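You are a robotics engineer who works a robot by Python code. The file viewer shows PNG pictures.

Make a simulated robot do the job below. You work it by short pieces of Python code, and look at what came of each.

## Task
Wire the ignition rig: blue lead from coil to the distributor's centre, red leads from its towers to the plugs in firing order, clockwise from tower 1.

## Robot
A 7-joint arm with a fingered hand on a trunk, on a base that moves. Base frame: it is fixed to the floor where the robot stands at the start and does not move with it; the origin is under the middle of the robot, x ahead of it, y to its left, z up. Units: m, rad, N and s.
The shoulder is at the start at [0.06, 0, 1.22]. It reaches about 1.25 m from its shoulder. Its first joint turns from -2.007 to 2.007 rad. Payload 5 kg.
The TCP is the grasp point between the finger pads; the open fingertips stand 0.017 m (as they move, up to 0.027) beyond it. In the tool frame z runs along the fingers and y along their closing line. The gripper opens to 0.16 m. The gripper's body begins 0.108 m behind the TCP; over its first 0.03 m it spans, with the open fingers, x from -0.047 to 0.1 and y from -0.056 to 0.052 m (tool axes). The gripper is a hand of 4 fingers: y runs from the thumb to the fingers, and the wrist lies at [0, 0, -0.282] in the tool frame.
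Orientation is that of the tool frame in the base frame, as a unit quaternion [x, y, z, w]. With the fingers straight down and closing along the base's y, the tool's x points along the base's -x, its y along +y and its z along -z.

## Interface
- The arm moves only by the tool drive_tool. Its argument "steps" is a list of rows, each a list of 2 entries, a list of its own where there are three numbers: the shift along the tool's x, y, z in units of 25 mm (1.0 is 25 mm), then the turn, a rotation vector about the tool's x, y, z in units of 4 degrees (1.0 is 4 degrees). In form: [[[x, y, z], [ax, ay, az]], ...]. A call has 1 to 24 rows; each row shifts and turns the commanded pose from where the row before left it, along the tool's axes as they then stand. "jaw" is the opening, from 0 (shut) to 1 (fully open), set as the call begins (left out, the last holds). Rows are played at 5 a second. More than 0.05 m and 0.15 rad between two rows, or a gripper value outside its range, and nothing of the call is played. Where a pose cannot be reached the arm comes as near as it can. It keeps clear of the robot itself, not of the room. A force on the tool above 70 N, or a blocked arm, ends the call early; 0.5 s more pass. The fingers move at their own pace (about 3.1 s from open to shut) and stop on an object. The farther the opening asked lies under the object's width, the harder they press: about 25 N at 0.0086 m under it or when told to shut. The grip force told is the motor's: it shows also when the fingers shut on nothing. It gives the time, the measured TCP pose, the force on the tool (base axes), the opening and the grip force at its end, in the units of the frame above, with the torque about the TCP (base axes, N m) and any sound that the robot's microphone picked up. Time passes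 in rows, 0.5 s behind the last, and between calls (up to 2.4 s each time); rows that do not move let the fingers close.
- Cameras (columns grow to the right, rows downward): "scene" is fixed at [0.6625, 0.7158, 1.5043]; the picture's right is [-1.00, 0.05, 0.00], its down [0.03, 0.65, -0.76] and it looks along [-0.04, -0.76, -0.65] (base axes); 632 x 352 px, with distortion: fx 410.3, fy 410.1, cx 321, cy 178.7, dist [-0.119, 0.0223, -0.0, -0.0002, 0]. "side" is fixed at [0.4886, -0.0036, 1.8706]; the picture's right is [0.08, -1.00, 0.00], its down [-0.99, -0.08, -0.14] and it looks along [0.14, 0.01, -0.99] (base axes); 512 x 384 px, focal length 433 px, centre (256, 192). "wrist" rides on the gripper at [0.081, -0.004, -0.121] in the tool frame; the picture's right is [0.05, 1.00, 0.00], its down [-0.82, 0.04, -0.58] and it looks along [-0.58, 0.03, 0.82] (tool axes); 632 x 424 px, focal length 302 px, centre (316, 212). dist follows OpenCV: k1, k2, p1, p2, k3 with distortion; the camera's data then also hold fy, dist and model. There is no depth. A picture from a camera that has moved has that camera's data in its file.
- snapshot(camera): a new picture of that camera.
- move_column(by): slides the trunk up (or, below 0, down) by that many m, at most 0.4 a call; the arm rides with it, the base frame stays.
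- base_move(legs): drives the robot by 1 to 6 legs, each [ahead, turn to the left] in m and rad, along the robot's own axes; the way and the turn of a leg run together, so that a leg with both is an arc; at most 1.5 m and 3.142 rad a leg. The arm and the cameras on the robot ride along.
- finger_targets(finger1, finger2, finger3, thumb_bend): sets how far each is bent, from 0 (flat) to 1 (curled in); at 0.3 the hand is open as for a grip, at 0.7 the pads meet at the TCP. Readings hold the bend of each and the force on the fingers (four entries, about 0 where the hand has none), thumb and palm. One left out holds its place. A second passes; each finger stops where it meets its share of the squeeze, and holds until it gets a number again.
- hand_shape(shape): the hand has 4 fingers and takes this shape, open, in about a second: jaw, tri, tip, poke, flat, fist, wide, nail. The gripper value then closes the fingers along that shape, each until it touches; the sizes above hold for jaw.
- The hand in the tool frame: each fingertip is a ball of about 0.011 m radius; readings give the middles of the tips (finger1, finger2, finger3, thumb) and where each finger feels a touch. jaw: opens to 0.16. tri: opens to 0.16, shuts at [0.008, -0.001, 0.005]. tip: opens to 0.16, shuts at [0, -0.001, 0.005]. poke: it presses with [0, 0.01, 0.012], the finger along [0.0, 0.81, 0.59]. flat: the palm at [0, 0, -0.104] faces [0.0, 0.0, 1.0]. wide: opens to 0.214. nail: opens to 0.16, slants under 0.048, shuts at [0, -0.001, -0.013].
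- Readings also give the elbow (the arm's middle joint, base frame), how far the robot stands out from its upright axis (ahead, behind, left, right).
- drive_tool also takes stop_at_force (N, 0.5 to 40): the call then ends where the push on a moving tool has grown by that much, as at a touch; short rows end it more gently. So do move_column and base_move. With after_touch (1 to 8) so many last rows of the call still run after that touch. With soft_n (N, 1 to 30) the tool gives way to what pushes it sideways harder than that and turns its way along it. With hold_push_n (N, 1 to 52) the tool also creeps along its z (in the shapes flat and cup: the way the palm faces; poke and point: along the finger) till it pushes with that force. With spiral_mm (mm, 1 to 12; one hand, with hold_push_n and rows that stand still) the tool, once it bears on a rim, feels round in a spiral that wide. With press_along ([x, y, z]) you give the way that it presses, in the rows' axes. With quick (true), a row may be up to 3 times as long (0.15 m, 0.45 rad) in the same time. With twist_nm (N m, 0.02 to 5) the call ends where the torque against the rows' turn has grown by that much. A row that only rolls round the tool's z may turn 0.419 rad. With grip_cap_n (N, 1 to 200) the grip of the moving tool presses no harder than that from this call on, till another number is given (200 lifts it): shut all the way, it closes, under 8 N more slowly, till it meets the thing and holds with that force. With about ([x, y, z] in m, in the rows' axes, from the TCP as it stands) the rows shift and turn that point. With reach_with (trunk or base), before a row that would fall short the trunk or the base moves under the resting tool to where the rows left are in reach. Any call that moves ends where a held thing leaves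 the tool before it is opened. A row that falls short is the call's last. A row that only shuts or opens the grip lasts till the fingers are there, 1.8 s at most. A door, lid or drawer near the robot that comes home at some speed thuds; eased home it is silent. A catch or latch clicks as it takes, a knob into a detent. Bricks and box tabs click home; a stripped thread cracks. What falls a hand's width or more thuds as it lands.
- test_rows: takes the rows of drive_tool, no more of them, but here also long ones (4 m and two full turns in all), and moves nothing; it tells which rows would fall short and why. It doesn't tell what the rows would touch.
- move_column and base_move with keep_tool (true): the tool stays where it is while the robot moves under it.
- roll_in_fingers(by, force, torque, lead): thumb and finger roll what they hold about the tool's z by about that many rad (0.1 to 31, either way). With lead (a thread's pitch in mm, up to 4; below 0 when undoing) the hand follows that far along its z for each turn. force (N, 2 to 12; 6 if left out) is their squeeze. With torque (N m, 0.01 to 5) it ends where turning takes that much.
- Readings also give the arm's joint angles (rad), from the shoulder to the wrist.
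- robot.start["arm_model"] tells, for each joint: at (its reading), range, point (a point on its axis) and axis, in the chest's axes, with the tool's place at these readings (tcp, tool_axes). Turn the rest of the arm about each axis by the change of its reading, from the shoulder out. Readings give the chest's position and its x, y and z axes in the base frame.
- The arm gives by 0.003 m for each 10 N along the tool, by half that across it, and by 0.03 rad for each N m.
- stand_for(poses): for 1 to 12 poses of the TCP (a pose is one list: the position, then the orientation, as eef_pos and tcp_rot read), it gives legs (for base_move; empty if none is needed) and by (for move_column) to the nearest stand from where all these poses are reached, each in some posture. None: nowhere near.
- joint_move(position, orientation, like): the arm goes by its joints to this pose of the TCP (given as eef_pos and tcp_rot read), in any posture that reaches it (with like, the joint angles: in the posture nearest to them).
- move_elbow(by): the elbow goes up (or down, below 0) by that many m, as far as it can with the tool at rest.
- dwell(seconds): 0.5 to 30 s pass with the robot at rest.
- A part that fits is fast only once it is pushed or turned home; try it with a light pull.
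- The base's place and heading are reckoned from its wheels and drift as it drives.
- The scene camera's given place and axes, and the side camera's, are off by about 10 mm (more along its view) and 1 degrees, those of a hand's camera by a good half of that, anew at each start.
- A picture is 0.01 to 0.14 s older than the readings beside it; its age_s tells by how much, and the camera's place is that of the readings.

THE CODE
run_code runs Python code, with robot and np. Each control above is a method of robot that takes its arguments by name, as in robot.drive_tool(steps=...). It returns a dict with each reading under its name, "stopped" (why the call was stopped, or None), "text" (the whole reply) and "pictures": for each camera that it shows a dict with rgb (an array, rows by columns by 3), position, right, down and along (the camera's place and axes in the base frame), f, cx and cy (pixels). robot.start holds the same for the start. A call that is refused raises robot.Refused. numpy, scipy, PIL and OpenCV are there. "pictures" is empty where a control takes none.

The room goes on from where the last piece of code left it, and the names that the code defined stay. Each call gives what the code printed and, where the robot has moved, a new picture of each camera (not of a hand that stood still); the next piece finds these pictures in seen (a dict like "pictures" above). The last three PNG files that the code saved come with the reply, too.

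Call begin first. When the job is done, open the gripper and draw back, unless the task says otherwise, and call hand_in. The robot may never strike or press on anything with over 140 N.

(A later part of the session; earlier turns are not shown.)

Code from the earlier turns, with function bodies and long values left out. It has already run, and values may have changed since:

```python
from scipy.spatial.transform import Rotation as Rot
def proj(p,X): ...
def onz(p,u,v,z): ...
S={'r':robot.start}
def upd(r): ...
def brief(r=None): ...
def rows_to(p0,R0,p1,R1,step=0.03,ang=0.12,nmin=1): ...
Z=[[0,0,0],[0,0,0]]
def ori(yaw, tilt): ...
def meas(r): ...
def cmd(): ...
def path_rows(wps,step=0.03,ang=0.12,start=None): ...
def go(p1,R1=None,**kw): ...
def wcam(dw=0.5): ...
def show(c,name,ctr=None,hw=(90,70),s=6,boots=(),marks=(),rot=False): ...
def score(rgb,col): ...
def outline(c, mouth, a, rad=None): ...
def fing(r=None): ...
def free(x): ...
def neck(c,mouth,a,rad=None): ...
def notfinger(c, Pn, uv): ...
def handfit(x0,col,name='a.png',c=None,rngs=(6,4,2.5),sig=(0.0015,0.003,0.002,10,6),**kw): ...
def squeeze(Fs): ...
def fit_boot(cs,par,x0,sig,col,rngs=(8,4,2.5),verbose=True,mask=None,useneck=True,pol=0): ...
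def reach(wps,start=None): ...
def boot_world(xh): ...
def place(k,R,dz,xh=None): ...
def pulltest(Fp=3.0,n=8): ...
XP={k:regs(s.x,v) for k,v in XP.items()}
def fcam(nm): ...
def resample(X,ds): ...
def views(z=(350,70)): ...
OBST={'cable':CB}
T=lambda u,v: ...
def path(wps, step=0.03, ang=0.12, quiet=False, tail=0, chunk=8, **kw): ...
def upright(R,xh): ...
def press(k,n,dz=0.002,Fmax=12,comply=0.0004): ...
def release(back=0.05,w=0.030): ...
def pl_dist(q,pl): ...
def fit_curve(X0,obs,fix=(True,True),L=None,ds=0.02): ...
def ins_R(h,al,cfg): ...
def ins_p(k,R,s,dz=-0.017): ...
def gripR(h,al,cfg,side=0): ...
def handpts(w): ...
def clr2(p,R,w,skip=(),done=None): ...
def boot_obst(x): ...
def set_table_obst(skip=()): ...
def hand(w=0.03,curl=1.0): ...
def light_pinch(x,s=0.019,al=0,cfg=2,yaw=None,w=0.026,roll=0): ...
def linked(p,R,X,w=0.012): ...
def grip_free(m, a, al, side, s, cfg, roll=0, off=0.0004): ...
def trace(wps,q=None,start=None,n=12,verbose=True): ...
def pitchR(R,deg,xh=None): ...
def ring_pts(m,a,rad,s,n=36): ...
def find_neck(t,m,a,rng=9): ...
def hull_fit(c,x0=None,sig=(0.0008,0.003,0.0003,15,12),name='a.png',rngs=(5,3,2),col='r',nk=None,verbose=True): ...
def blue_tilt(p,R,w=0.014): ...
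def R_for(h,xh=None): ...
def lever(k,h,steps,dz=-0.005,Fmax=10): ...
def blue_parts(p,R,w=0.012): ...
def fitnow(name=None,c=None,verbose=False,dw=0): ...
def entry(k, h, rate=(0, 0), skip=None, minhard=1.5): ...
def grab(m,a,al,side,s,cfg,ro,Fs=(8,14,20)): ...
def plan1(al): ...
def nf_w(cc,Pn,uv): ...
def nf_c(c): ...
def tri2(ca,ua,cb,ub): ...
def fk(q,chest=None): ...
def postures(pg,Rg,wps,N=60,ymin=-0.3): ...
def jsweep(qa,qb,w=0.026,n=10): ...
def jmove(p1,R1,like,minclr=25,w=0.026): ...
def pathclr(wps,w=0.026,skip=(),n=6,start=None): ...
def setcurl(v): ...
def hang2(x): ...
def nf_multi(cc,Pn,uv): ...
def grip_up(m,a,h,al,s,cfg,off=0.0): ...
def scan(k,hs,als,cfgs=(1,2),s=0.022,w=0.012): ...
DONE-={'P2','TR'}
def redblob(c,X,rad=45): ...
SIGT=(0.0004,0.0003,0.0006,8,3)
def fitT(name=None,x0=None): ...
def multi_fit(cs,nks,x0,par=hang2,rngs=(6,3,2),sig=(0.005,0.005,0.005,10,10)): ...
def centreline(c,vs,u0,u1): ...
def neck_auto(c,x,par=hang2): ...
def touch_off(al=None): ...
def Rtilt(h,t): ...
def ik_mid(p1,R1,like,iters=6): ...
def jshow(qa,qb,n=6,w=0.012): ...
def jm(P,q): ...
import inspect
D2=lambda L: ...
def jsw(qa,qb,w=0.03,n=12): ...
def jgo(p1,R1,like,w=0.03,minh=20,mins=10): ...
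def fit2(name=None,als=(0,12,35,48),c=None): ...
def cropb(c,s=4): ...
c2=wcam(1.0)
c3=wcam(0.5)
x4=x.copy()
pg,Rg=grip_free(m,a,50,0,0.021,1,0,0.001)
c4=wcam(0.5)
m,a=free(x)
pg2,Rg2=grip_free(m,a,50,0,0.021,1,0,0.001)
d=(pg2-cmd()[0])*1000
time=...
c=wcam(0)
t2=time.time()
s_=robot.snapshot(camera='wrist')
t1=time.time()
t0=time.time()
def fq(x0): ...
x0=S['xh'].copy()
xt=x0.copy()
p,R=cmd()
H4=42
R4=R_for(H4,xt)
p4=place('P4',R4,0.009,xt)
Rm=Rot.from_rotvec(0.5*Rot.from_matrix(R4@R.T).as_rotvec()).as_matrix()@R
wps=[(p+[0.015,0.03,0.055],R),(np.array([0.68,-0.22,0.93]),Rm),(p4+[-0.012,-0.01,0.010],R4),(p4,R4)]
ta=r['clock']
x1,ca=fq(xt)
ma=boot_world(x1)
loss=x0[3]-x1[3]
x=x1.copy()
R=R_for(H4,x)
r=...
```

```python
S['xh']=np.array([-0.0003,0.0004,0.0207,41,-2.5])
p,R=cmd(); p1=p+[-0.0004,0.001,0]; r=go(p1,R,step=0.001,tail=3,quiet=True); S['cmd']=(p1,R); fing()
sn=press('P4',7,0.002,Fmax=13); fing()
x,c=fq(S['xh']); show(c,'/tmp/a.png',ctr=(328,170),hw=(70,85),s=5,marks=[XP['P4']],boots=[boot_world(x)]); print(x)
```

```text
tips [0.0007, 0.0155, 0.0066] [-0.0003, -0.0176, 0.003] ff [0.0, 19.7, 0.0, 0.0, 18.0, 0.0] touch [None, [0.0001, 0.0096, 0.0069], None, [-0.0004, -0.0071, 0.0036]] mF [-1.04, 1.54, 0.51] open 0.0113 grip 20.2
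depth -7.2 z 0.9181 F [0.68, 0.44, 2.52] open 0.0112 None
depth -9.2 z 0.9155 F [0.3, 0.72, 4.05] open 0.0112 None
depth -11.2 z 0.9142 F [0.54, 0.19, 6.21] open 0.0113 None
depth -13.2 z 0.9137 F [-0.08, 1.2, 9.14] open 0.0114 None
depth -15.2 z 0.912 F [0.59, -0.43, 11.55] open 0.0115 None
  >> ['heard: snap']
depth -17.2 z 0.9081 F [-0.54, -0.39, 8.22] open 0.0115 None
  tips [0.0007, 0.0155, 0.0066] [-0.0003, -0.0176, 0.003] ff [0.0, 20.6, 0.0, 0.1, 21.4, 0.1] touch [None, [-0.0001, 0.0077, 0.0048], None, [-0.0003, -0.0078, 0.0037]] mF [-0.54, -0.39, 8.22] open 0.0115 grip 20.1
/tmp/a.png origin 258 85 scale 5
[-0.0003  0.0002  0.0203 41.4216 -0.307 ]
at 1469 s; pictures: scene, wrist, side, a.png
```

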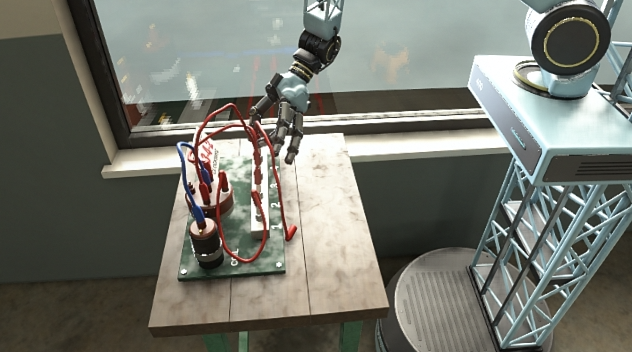

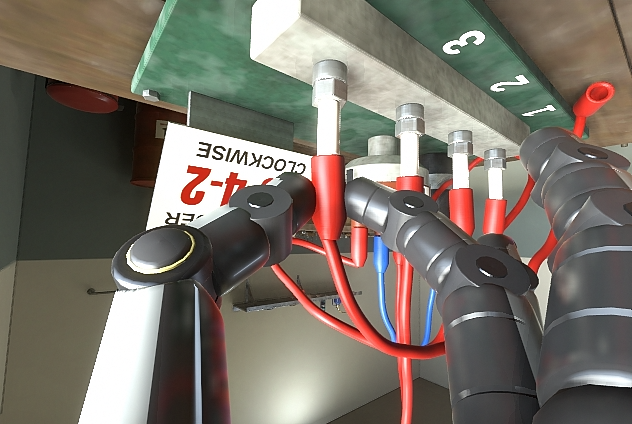

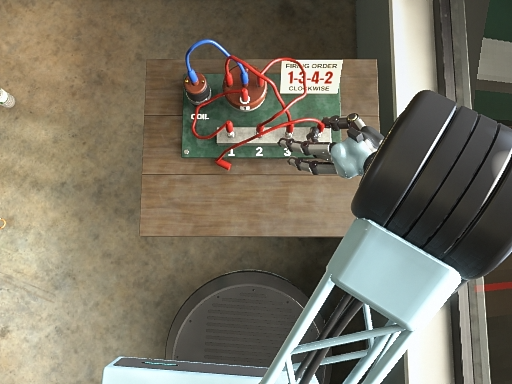

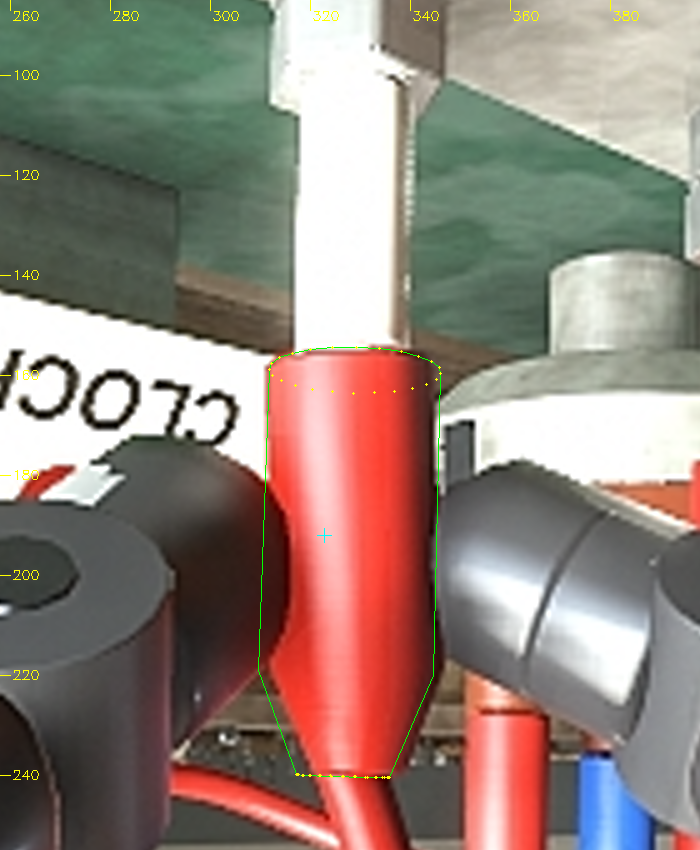

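```python
pulltest()
p,R=cmd(); setcurl(0.0); print(clr2(p,R,0.028,('P4',))); pathclr([(p-R[:,2]*0.06,R)],0.028,skip=('P4',))
release(back=0.06,w=0.028); DONE.add('P4')
p,R=cmd(); r=path([(np.array([0.69,-0.18,1.04]),ori(42,30))],step=0.025)
cs=fcam('scene'); cd=fcam('side')
show(cs,'/tmp/b.png',ctr=(260,185),hw=(85,95),s=5)
show(cd,'/tmp/c.png',ctr=(260,130),hw=(100,80),s=5)
```

```text
up 3.0 z 0.9085 F [-0.22, 0.11, 0.22]
  up 1.2 z 0.9101 F [-0.75, -1.73, -2.86]
  up 0.5 z 0.9102 F [-0.84, -1.04, -4.01]
((28.6, 'ftip', 'P3'), (36.9, 'ftip', 'r2'))
    ((34.5, 'ftip', 'P3'), (41.0, 'ftip', 'r2'))
  tips [0.0005, 0.0254, 0.0059] [-0.0004, -0.0271, 0.004] ff [0.0, 0.0, 0.0, 0.0, 0.1, 0.1] touch None mF [-0.35, -0.24, -0.13] open 0.0289 grip 0.1
pos [0.7554, -0.1609, 0.9493] q [-0.321, 0.85, 0.156, 0.387] F [-0.9, 0.1, -0.2] T [0.0, -0.01, 0.02] open 0.0289 ff 0.1 stop None t 1477.7
  err mm [ 2.1 -1.7 -0.5] deg [ 0.05 -0.14  0.02] q [0.394, 0.777, -0.272, 2.166, 1.648, 1.016, 1.895] elbow [0.5248, -0.1575, 1.5661]
pos [0.6878, -0.1814, 1.0384] q [-0.345, 0.902, 0.089, 0.245] F [-0.4, -1.2, -1.0] T [0.04, 0.03, 0.01] open 0.0284 ff 0.1 stop None t 1479.2
  err mm [-2.2 -1.4 -1.6] deg [-0.22 -0.48 -0.27] q [0.195, 0.461, -0.463, 2.26, 1.232, 0.761, 2.318] elbow [0.4278, -0.0688, 1.671]
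/tmp/b.png origin 175 90 scale 5
/tmp/c.png origin 160 50 scale 5
at 1479 s; pictures: scene, wrist, side, b.png, c.png
```

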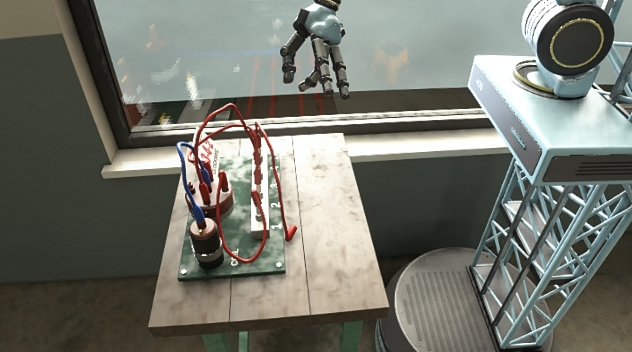

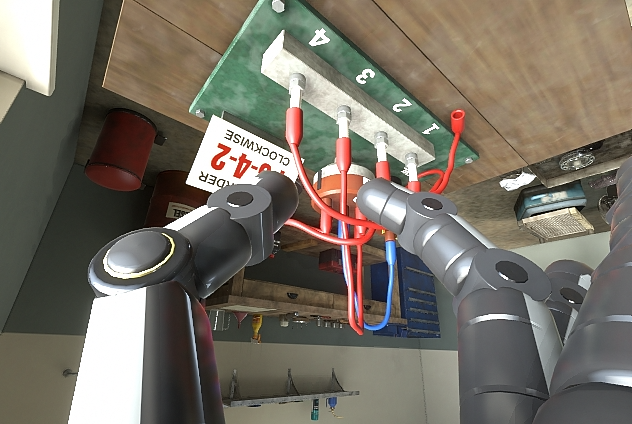

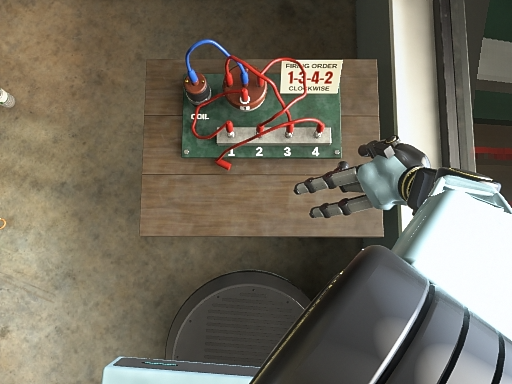

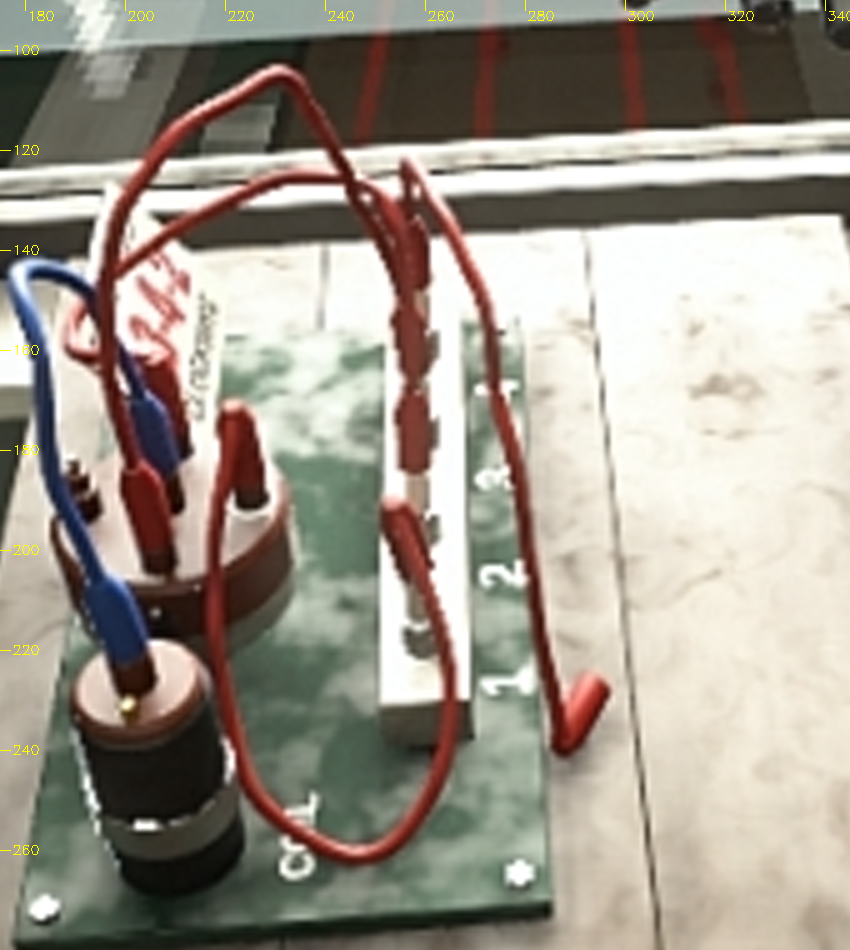

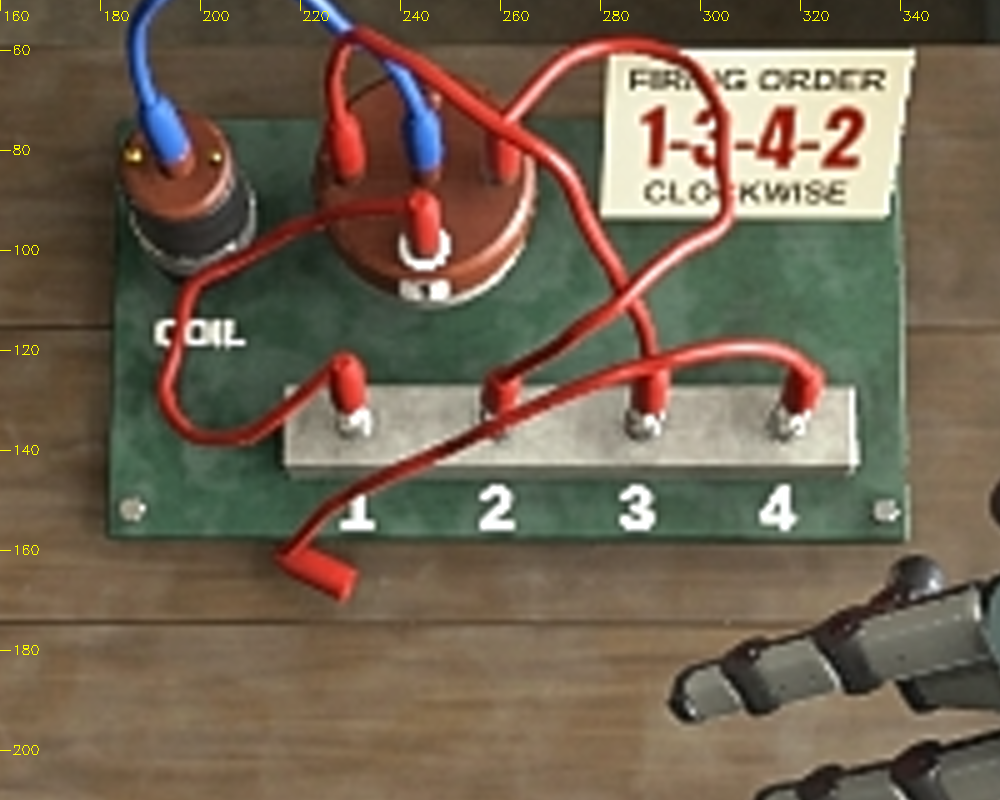

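```python
cw=wcam(0)
r4_d=[(321,124),(318,121.5),(310,119.5),(300,120.5),(288,123.5),(275,128),(260,135),(245,141.5),(232,147.5),(224,153),(217,161)]
r4_s=D2([(257.5,132),(256.5,126),(256.5,123),(261,129),(267,139),(272,151),(274,165),(277,180),(280,195),(282,212),(285,228),(287,239)])
r4_w=[(296,148),(301,168),(312,190),(330,212),(352,222),(375,226),(430,205),(443,185),(451,160),(457,135)]
X0=np.array([XP['P4']+[0,0,0.022],[0.79,-0.12,0.955],[0.785,-0.08,0.975],[0.765,-0.02,0.95],[0.74,0.06,0.88],[0.713,0.125,0.81]])
X4=fit_curve(X0,[(cd,r4_d),(cs,r4_s),(cw,r4_w)],fix=(True,False),L=0.385); print(X4.round(3))
show(cw,'/tmp/a.png',ctr=(380,170),hw=(120,100),s=4,marks=list(X4))
print(onz(cd,216.5,161.5,0.8085),onz(cd,229.5,167,0.8085))
print(OBST['r1'][::8].round(3))
```

```text
len 0.385 [np.float64(0.6), np.float64(0.7), np.float64(1.8)]
[[ 0.789 -0.129  0.922]
 [ 0.788 -0.12   0.942]
 [ 0.787 -0.11   0.96 ]
 [ 0.783 -0.096  0.977]
 [ 0.777 -0.079  0.988]
 [ 0.771 -0.059  0.99 ]
 [ 0.764 -0.039  0.989]
 [ 0.755 -0.02   0.984]
 [ 0.747 -0.002  0.976]
 [ 0.741  0.016  0.965]
 [ 0.738  0.032  0.952]
 [ 0.734  0.047  0.937]
 [ 0.732  0.06   0.92 ]
 [ 0.728  0.072  0.903]
 [ 0.726  0.082  0.884]
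 [ 0.724  0.092  0.865]
 [ 0.722  0.101  0.845]
 [ 0.719  0.108  0.825]
 [ 0.716  0.114  0.805]]
/tmp/a.png origin 260 70 scale 4
[0.7141 0.1139 0.8085] [0.7022 0.0804 0.8085]
[[0.847 0.051 0.953]
 [0.856 0.081 0.917]
 [0.856 0.115 0.883]
 [0.848 0.151 0.852]
 [0.822 0.176 0.823]
 [0.778 0.173 0.82 ]
 [0.761 0.144 0.853]
 [0.764 0.114 0.89 ]
 [0.776 0.081 0.923]]
at 1479 s; pictures: a.png
```

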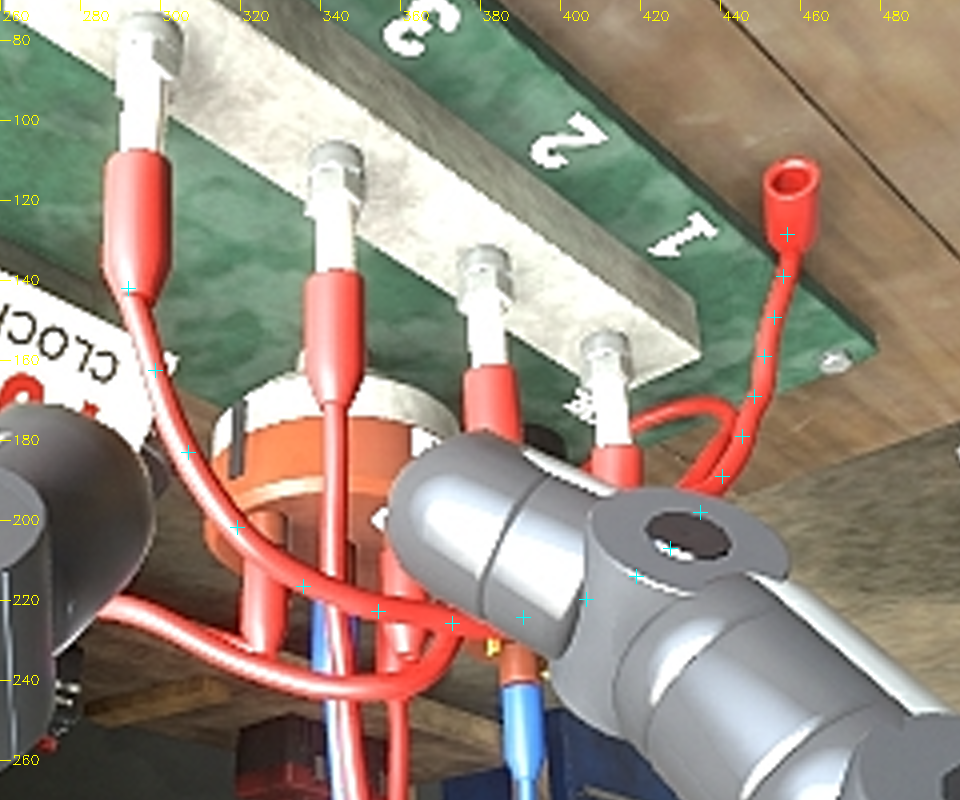

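```python
OBST['r4']=resample(X4,0.005); Pp=OBST['r4'][-12]; tg=OBST['r4'][-10]-OBST['r4'][-14]; tg/=np.linalg.norm(tg); print(Pp,tg)
def cordR(h,t,tg,f=1.0):
    R=ori(h,t); z=R[:,2]; y=np.cross(z,tg); y/=np.linalg.norm(y); y*=np.sign(y@R[:,1]); ang=np.arctan2(np.cross(R[:,1],y)@z,R[:,1]@y)
    return Rot.from_rotvec(z*ang*f).as_matrix()@R,np.degrees(ang)
for h_ in (0,15,30,45):
    for t_ in (45,55):
        R_,an=cordR(h_,t_,tg); p_=Pp-R_@np.array([0,-0.002,0.007]); o=[]
        for cu in (0,1): setcurl(cu); o.append(clr2(p_,R_,0.03 if cu==0 else 0.004,('r4',)))
        print(h_,t_,round(an),o)
setcurl(0.0)
```

```text
[0.7233 0.0956 0.8561] [-0.1174  0.4124 -0.9034]
0 45 30 [((23.0, 'ftip', 'block'), (16.0, 'ftip', 'r1')), ((21.0, 'ftip', 'block'), (23.3, 'ftip', 'r1'))]
0 55 27 [((24.5, 'ttip', 'board'), (16.7, 'ftip', 'r1')), ((21.9, 'ftip', 'block'), (26.1, 'ftip', 'r1'))]
15 45 34 [((23.5, 'ttip', 'board'), (18.7, 'ftip', 'r1')), ((22.0, 'ttip', 'block'), (27.3, 'ftip', 'r1'))]
15 55 30 [((20.6, 'ttip', 'block'), (20.7, 'ftip', 'r1')), ((20.7, 'ttip', 'block'), (27.7, 'ftip', 'r1'))]
30 45 36 [((18.5, 'ttip', 'block'), (23.5, 'ftip', 'r1')), ((19.2, 'ttip', 'block'), (29.2, 'ftip', 'r1'))]
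30 55 31 [((14.8, 'ttip', 'block'), (26.5, 'ftip', 'r1')), ((17.9, 'ttip', 'block'), (29.6, 'ftip', 'r1'))]
45 45 37 [((13.3, 'ttip', 'block'), (30.3, 'ftip', 'r1')), ((16.9, 'ttip', 'block'), (31.9, 'ftip', 'r1'))]
45 55 31 [((9.7, 'ttip', 'block'), (34.0, 'ftip', 'r1')), ((15.9, 'ttip', 'block'), (33.1, 'ftip', 'r1'))]
at 1479 s; pictures: none, as the robot has not moved
```

```python
Rc,an=cordR(25,50,tg,0.7); CP=np.array([0,-0.002,0.007]); pc=Pp-Rc@CP; pre=pc-Rc[:,2]*0.045
w_a=(np.array([0.64,0.0,0.99]),ori(32,42))
wps=[w_a,(pre,Rc),(pc,Rc),(pc+[-0.04,-0.01,0.05],Rc),(np.array([0.57,-0.02,0.89]),ori(40,45)),(np.array([0.515,-0.14,0.86]),ori(52,42)),(np.array([0.505,-0.145,0.795]),ori(52,42))]
pathclr(wps,0.028,skip=('r4',)); trace(wps); print(reach(wps))
r=path(wps[:2],step=0.025); c1=wcam(0.5)
show(c1,'/tmp/a.png',ctr=(326,170),hw=(120,120),s=4,marks=list(X4)+[Pp])
```

```text
((99, '', ''), (99, '', ''))
    ((58.3, 'ttip', 'block'), (60.0, 'ftip', 'r1'))
    ((16.1, 'ttip', 'block'), (26.5, 'ftip', 'r1'))
    ((25.8, 'ttip', 'block'), (32.9, 'ftip', 'r1'))
    ((71.5, 'ttip', 'table'), (92.4, 'ftip', 'r1'))
    ((41.2, 'ttip', 'table'), (99, '', ''))
    ((3.0, 'ttip', 'table'), (99, '', ''))
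   [0.64 0.   0.99] q [ 0.06  0.49 -0.28  2.57  2.18  0.82  1.71] elbow [ 0.45 -0.03  1.66] err 63.8
   [0.69 0.08 0.89] q [-0.03  0.88 -0.06  2.57  2.74  1.17  1.87] elbow [0.59 0.01 1.52] err 63.8
   [0.72 0.1  0.86] q [-0.06  0.94 -0.04  2.48  2.78  1.14  1.89] elbow [0.61 0.02 1.5 ] err 63.8
   [0.68 0.09 0.91] q [-0.03  0.82 -0.05  2.57  2.75  1.15  1.88] elbow [0.57 0.01 1.55] err 63.8
   [ 0.57 -0.02  0.89] q [ 0.13  0.9  -0.4   2.57  2.11  1.24  1.36] elbow [ 0.59 -0.07  1.51] err 65.0
   [ 0.52 -0.14  0.86] q [ 0.31  1.02 -0.61  2.47  1.66  1.25  1.3 ] elbow [ 0.6  -0.16  1.47] err 65.0
   [ 0.5  -0.14  0.8 ] q [ 0.36  1.18 -0.54  2.4   1.75  1.27  1.21] elbow [ 0.62 -0.19  1.39] err 65.0
REACH: would fall short: row 2, 3, 4, 6, 7, 8, 9, 10, 11 (row 2: joint 4 at its end (1 is at the shoulder); short by 0.05 m and 0.07 rad; another posture of the arm reaches the last pose; with reach_with the robot looks for a place from which the rows are in reach)
False
  >> ['out of reach, approached as far as the arm can: row 7 (row 7: joint 4 at its end (1 is at the shoulder); short by 0.025 m and 0.035 rad)']
  >> ['out of reach, approached as far as the arm can: row 2 (row 2: joint 4 at its end (1 is at the shoulder); short by 0.011 m and 0.052 rad)']
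pos [0.6663, -0.0273, 0.9746] q [-0.224, 0.909, 0.118, 0.33] F [-0.1, -0.6, -0.8] T [0.0, 0.03, 0.03] open 0.0284 ff 0.0 stop None t 1481.7
  err mm [ -20.6 -108.    84.4] deg [-15.22   1.69  20.65] q [0.113, 0.553, -0.278, 2.559, 2.082, 0.81, 1.845] elbow [0.4736, -0.0434, 1.6414]
/tmp/a.png origin 206 50 scale 4
at 1482 s; pictures: scene, wrist, side, a.png
```

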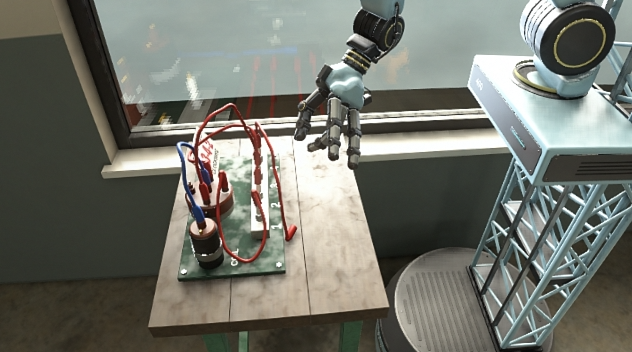

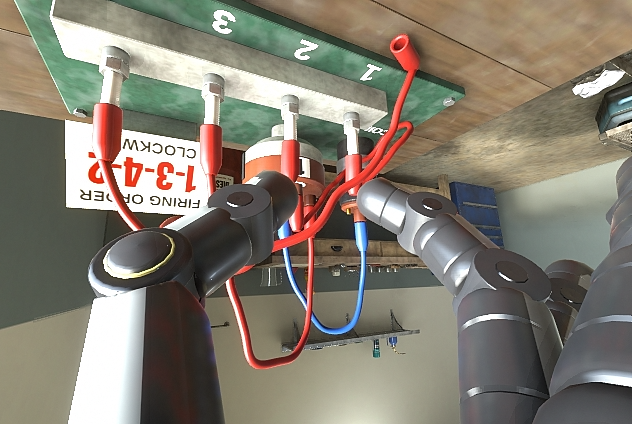

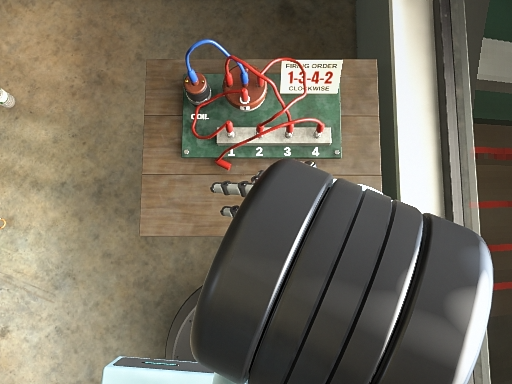

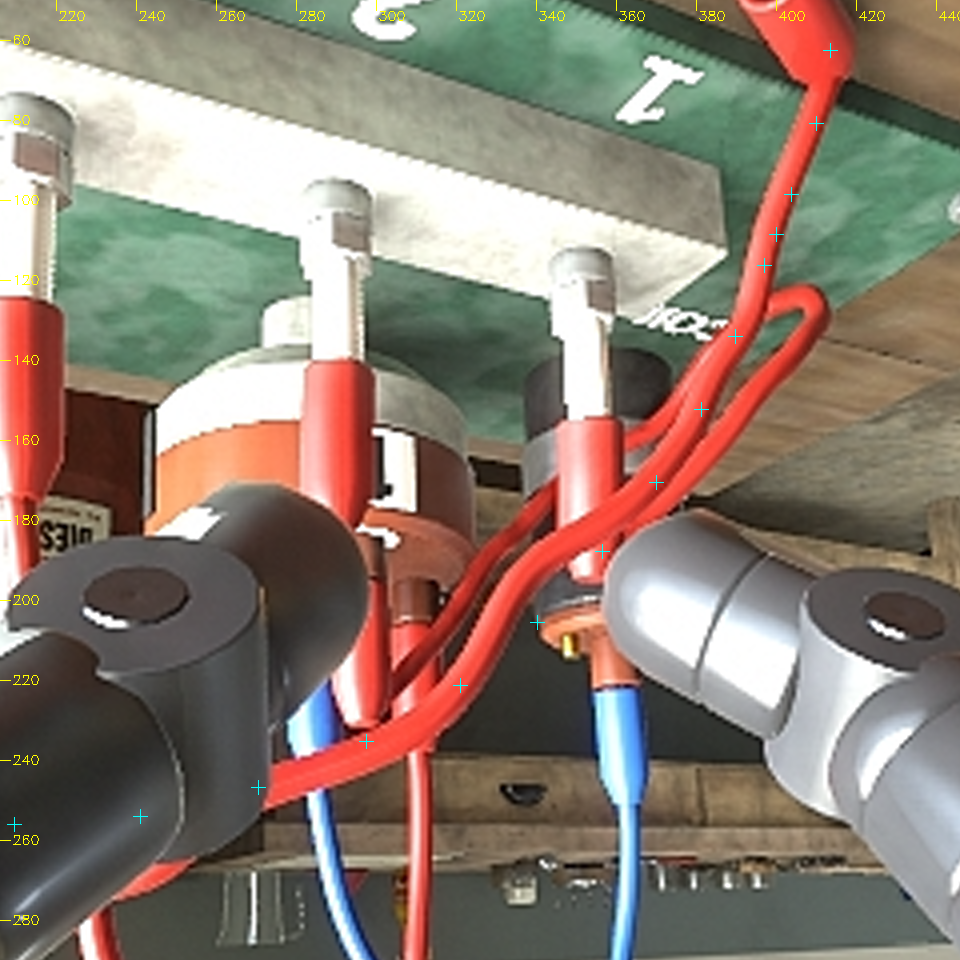

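```python
r=upd(robot.move_column(by=0.13,keep_tool=True)); S['cmd']=meas(r); brief(); print(r['chest position'],r['joint angles'],r['elbow'],r['stands out'])
Rc,an=cordR(32,48,tg,0.6); pc=Pp-Rc@CP; pre=pc-Rc[:,2]*0.045
wps=[(pre+[-0.02,-0.02,0.02],Rc),(pre,Rc),(pc,Rc),(pc+[-0.04,-0.01,0.05],Rc),(np.array([0.57,-0.02,0.89]),ori(45,45)),(np.array([0.515,-0.14,0.86]),ori(52,42)),(np.array([0.50,-0.145,0.80]),ori(52,42))]
pathclr(wps,0.028,skip=('r4',)); trace(wps); ok=reach(wps); print(ok)
if ok:
    r=path(wps[:2],step=0.025); c2=wcam(0.5)
    show(c2,'/tmp/a.png',ctr=(326,170),hw=(120,120),s=4,marks=list(X4)+[Pp])
```

```text
pos [0.6662, -0.0268, 0.9743] q [-0.221, 0.91, 0.117, 0.33] F [-0.4, 0.5, -0.1] T [0.02, -0.01, -0.01] open 0.0284 ff 0.1 stop None t 1484.8
[0.1198, -0.0003, 1.3657] [0.112, 0.916, -0.253, 2.475, 2.304, 1.018, 1.621] [0.5959, -0.0579, 1.6374] [0.582, 0.31, 0.35, 0.35]
    ((76.8, 'ttip', 'P2'), (80.7, 'ttip', 'r3'))
    ((54.8, 'ttip', 'block'), (61.7, 'ftip', 'r1'))
    ((13.5, 'ttip', 'block'), (30.7, 'ftip', 'r1'))
    ((23.5, 'ttip', 'block'), (37.0, 'ftip', 'r1'))
    ((71.5, 'ttip', 'table'), (92.0, 'ttip', 'r1'))
    ((41.2, 'ttip', 'table'), (99, '', ''))
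    ((7.4, 'ttip', 'table'), (99, '', ''))
   [0.67 0.06 0.91] q [ 0.1   1.14 -0.06  2.44  2.57  1.22  1.69] elbow [ 0.65 -0.05  1.54] err 0.2
   [0.69 0.08 0.89] q [ 0.07  1.17 -0.03  2.38  2.62  1.19  1.7 ] elbow [ 0.66 -0.03  1.52] err 0.2
   [0.72 0.09 0.86] q [ 0.04  1.22 -0.    2.28  2.66  1.15  1.72] elbow [ 0.66 -0.02  1.5 ] err 0.2
   [0.68 0.08 0.91] q [ 0.06  1.13 -0.02  2.43  2.64  1.2   1.69] elbow [ 0.65 -0.03  1.54] err 0.2
   [ 0.57 -0.02  0.89] q [ 0.12  1.26 -0.36  2.46  2.18  1.37  1.26] elbow [ 0.66 -0.07  1.48] err 0.2
   [ 0.52 -0.14  0.86] q [ 0.26  1.37 -0.57  2.31  1.88  1.4   1.22] elbow [ 0.65 -0.15  1.43] err 0.2
   [ 0.5  -0.14  0.8 ] q [ 0.31  1.49 -0.52  2.22  1.93  1.4   1.18] elbow [ 0.65 -0.17  1.37] err 0.2
True
pos [0.689, 0.0774, 0.8922] q [-0.091, 0.91, 0.182, 0.362] F [-1.0, 0.3, 0.2] T [-0.03, -0.03, 0.04] open 0.0284 ff 0.1 stop None t 1486.6
  err mm [-0.9  0.4  0.7] deg [-0.06  0.21  0.35] q [0.077, 1.175, -0.024, 2.374, 2.618, 1.185, 1.695] elbow [0.6534, -0.0372, 1.524]
/tmp/a.png origin 206 50 scale 4
at 1487 s; pictures: scene, wrist, side, a.png
```

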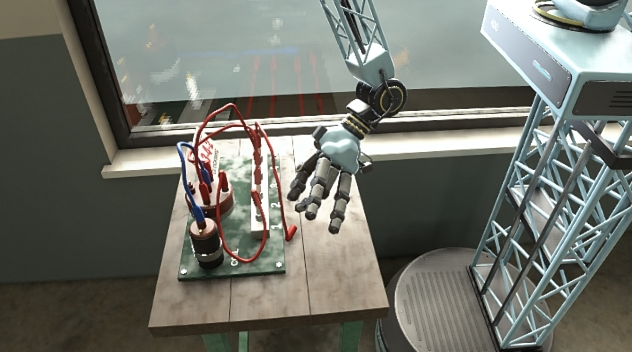

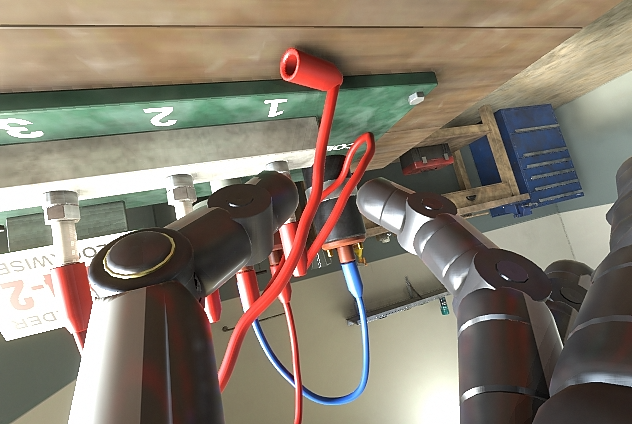

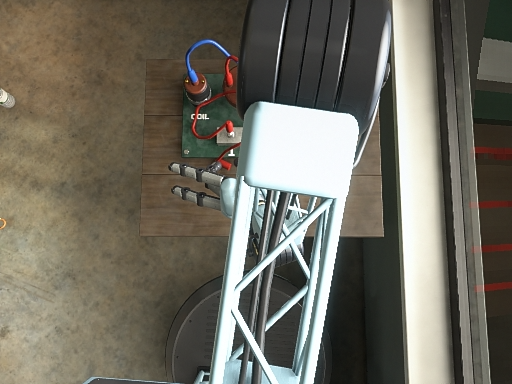

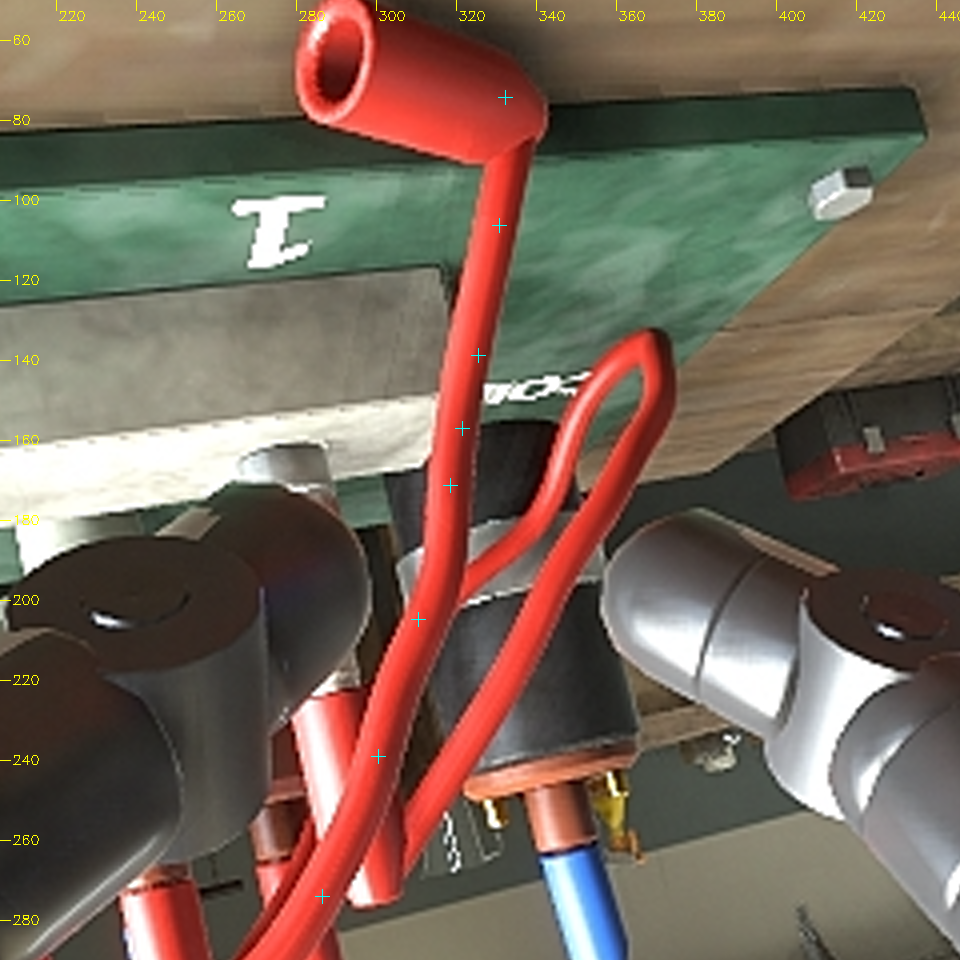

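```python
pc=Pp-Rc@np.array([0,-0.0015,0.009])
r=go(pc,Rc,step=0.008,stop_at_force=3); c3=wcam(0); show(c3,'/tmp/a.png',ctr=(326,170),hw=(100,110),s=4,marks=[Pp])
if not r['stopped']:
    r=upd(robot.drive_tool(steps=[Z]*8,jaw=0,grip_cap_n=12)); fing(); setcurl(1.0)
    r=go(pc+[-0.04,-0.005,0.045],Rc,step=0.012); fing()
```

```text
pos [0.7151, 0.0927, 0.8626] q [-0.091, 0.91, 0.182, 0.362] F [1.4, -0.6, -0.3] T [0.01, -0.02, 0.0] open 0.0284 ff 0.0 stop None t 1489.5
  err mm [-2.1 -0.8  0. ] deg [-0.06  0.21  0.35] q [0.051, 1.222, 0.0, 2.283, 2.653, 1.143, 1.71] elbow [0.6644, -0.0252, 1.4958]
/tmp/a.png origin 226 60 scale 4
  tips [-0.0004, 0.013, 0.0083] [0.0008, -0.014, 0.0067] ff [0.1, 0.0, 0.0, 0.0, 0.0, 0.0] touch None mF [0.12, 0.11, 0.0] open 0.0 grip 12.3
pos [0.6763, 0.0888, 0.9074] q [-0.086, 0.91, 0.18, 0.363] F [0.5, 1.3, 1.6] T [0.0, 0.0, -0.02] open 0.0 ff 12.1 stop None t 1494.0
  err mm [-0.9  0.3 -0.2] deg [-0.05  0.19 -0.27] q [0.059, 1.152, -0.003, 2.421, 2.662, 1.206, 1.679] elbow [0.6528, -0.0313, 1.5348]
  tips [-0.0004, 0.013, 0.0083] [0.0008, -0.014, 0.0067] ff [0.0, 0.0, 0.0, 0.1, 0.0, 0.0] touch None mF None open 0.0 grip 12.1
at 1494 s; pictures: scene, wrist, side, a.png
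```

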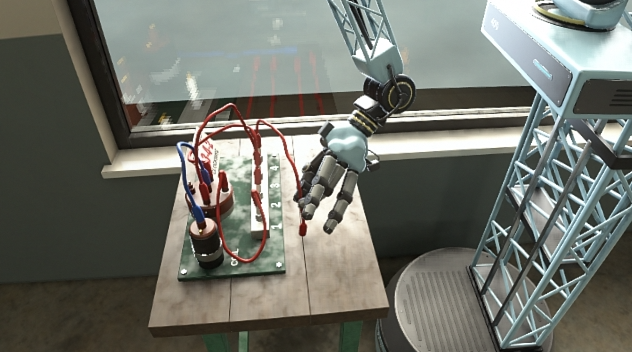

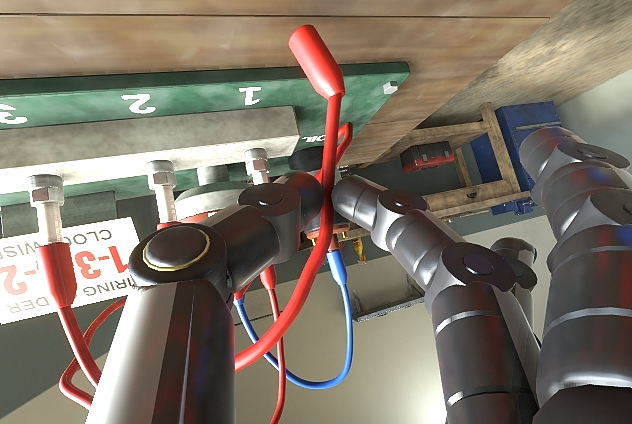

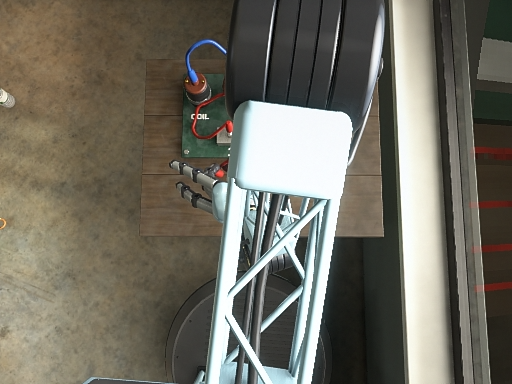

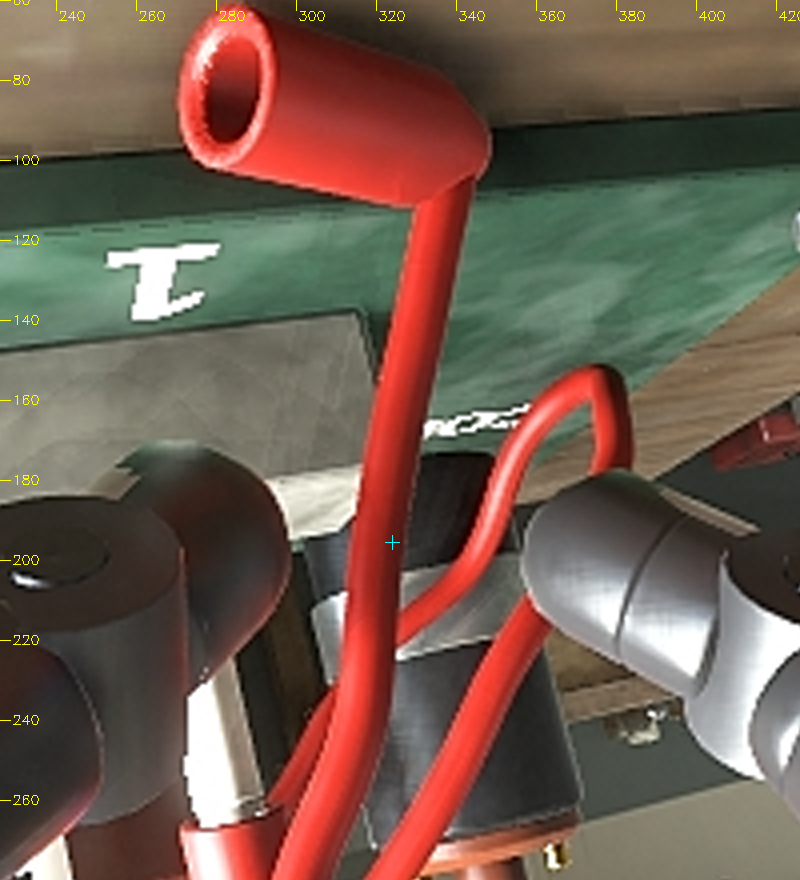

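```python
wps=[(np.array([0.62,0.055,0.925]),Rc),(np.array([0.545,-0.035,0.925]),ori(45,45)),(np.array([0.512,-0.14,0.91]),ori(52,45)),(np.array([0.505,-0.145,0.84]),ori(52,45))]
pathclr(wps,0.004,skip=('r4',)); trace(wps); ok=reach(wps)
if ok:
    r=path(wps,step=0.02,ang=0.08); fing(); r=upd(robot.dwell(seconds=1)); print(r['mean force'],r['chest position'])
    cs=fcam('scene'); show(cs,'/tmp/b.png',ctr=(320,150),hw=(85,65),s=6)
```

```text
((78.5, 'ttip', 'P1'), (79.4, 'ttip', 'r1'))
    ((99, '', ''), (99, '', ''))
    ((92.6, 'ttip', 'table'), (99, '', ''))
    ((29.7, 'ttip', 'table'), (99, '', ''))
   [0.62 0.06 0.92] q [ 0.12  1.17 -0.07  2.53  2.57  1.33  1.62] elbow [ 0.65 -0.06  1.53] err 0.1
   [ 0.55 -0.04  0.92] q [ 0.15  1.23 -0.42  2.52  2.11  1.4   1.23] elbow [ 0.66 -0.09  1.5 ] err 0.2
   [ 0.51 -0.14  0.91] q [ 0.29  1.3  -0.6   2.36  1.79  1.44  1.22] elbow [ 0.64 -0.16  1.47] err 0.2
   [ 0.5  -0.14  0.84] q [ 0.33  1.44 -0.54  2.25  1.86  1.43  1.18] elbow [ 0.64 -0.18  1.4 ] err 0.2
pos [0.5051, -0.1449, 0.8414] q [-0.404, 0.83, 0.169, 0.346] F [0.4, 0.4, -0.5] T [0.0, 0.06, 0.01] open 0.0 ff 12.1 stop None t 1502.5
  err mm [0.1 0.1 1.4] deg [ 0.26 -0.13 -0.07] q [0.335, 1.419, -0.539, 2.265, 1.848, 1.431, 1.182] elbow [0.6444, -0.1859, 1.4031]
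  tips [-0.0004, 0.013, 0.0083] [-0.0001, -0.0145, 0.006] ff [0.0, 0.0, 0.0, 0.0, 0.1, 0.1] touch None mF None open 0.0 grip 12.1
[0.95, 0.03, -0.23] [0.1198, 0.0008, 1.3637]
/tmp/b.png origin 235 85 scale 6
at 1504 s; pictures: scene, wrist, side, b.png
```

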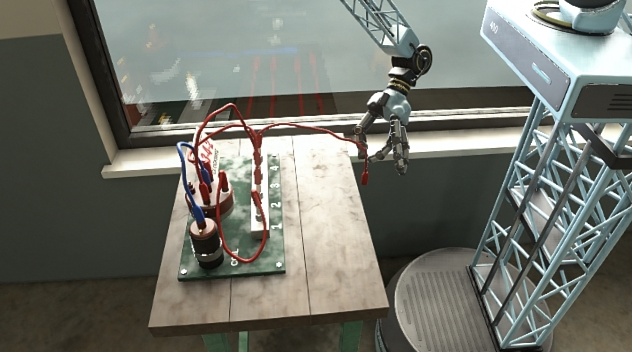

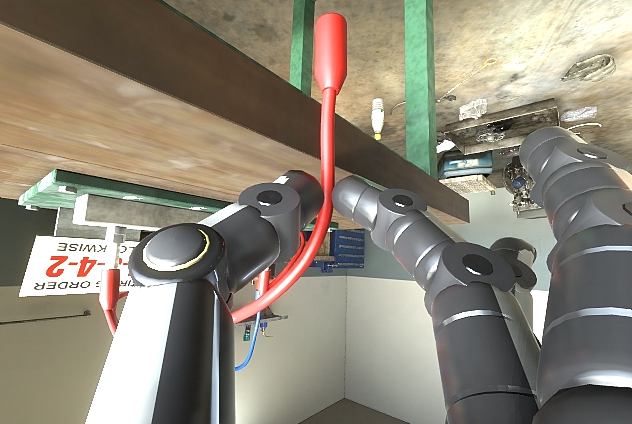

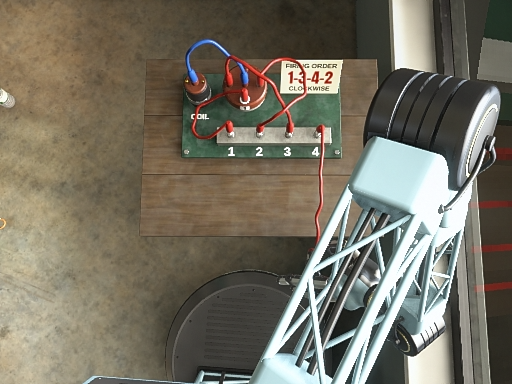

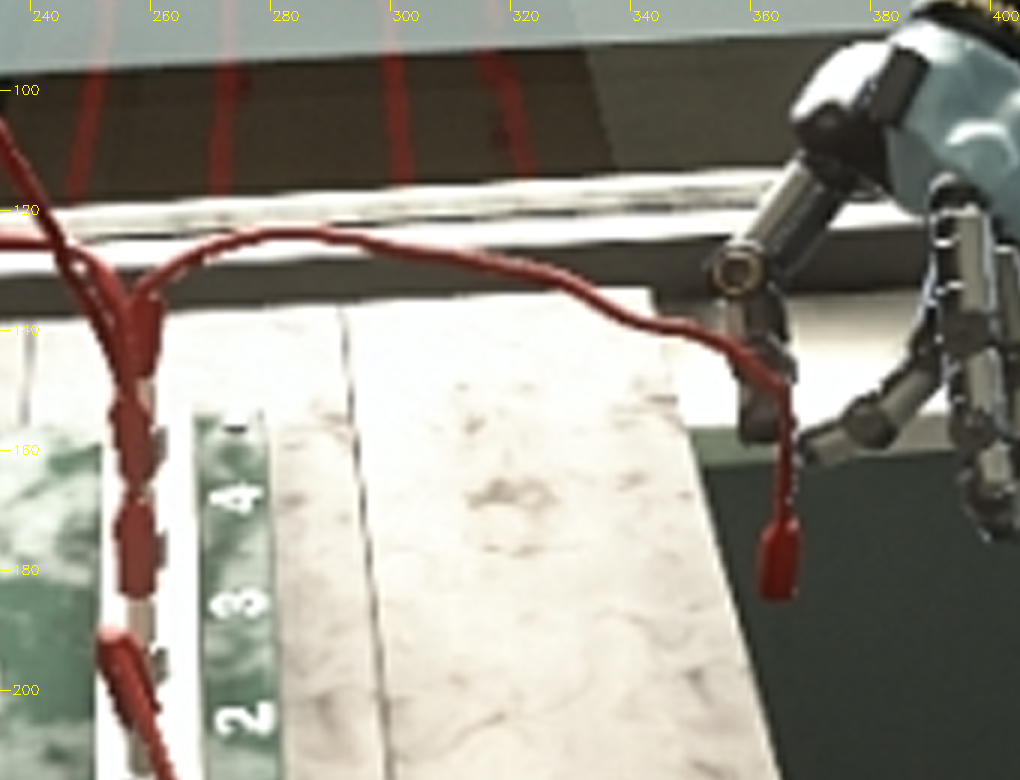

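```python
wps=[(np.array([0.503,-0.145,0.845]),ori(35,20)),(np.array([0.495,-0.145,0.835]),ori(18,-10))]
pathclr(wps,0.004,skip=('r4',)); trace(wps); ok=reach(wps)
if ok:
    r=path(wps,step=0.02,ang=0.08); r=upd(robot.dwell(seconds=0.8)); print(r['mean force'])
    for i in range(8):
        F=np.linalg.norm(S['r']['mean force'])
        if F>1.4: break
        p,R=cmd(); r=go(p+np.array([-0.0035,0,-0.003]),R,step=0.003,tail=3,quiet=True); print(r['eef_pos'],r['mean force'])
    cs=fcam('scene'); show(cs,'/tmp/b.png',ctr=(320,150),hw=(85,65),s=6)
```

```text
((31.2, 'ttip', 'table'), (99, '', ''))
    ((35.7, 'ttip', 'table'), (99, '', ''))
   [ 0.5  -0.14  0.84] q [ 0.07  1.27 -0.52  2.46  2.26  1.06  1.44] elbow [ 0.66 -0.05  1.48] err 0.0
   [ 0.5  -0.14  0.84] q [ 0.03  1.1  -0.3   2.33  2.12  0.22  2.06] elbow [ 0.64 -0.02  1.55] err 0.0
pos [0.4952, -0.1457, 0.8353] q [-0.154, 0.984, -0.015, -0.088] F [0.2, 0.4, 0.6] T [0.02, 0.03, 0.0] open 0.0 ff 11.2 stop None t 1508.3
  err mm [ 0.2 -0.7  0.3] deg [-0.21  0.19 -0.2 ] q [0.028, 1.1, -0.297, 2.332, 2.138, 0.208, 2.053] elbow [0.6431, -0.0264, 1.5521]
[0.77, -0.22, 0.29]
[0.4911, -0.1448, 0.8316] [1.42, -0.29, -0.27]
/tmp/b.png origin 235 85 scale 6
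at 1510 s; pictures: scene, wrist, side, b.png
```

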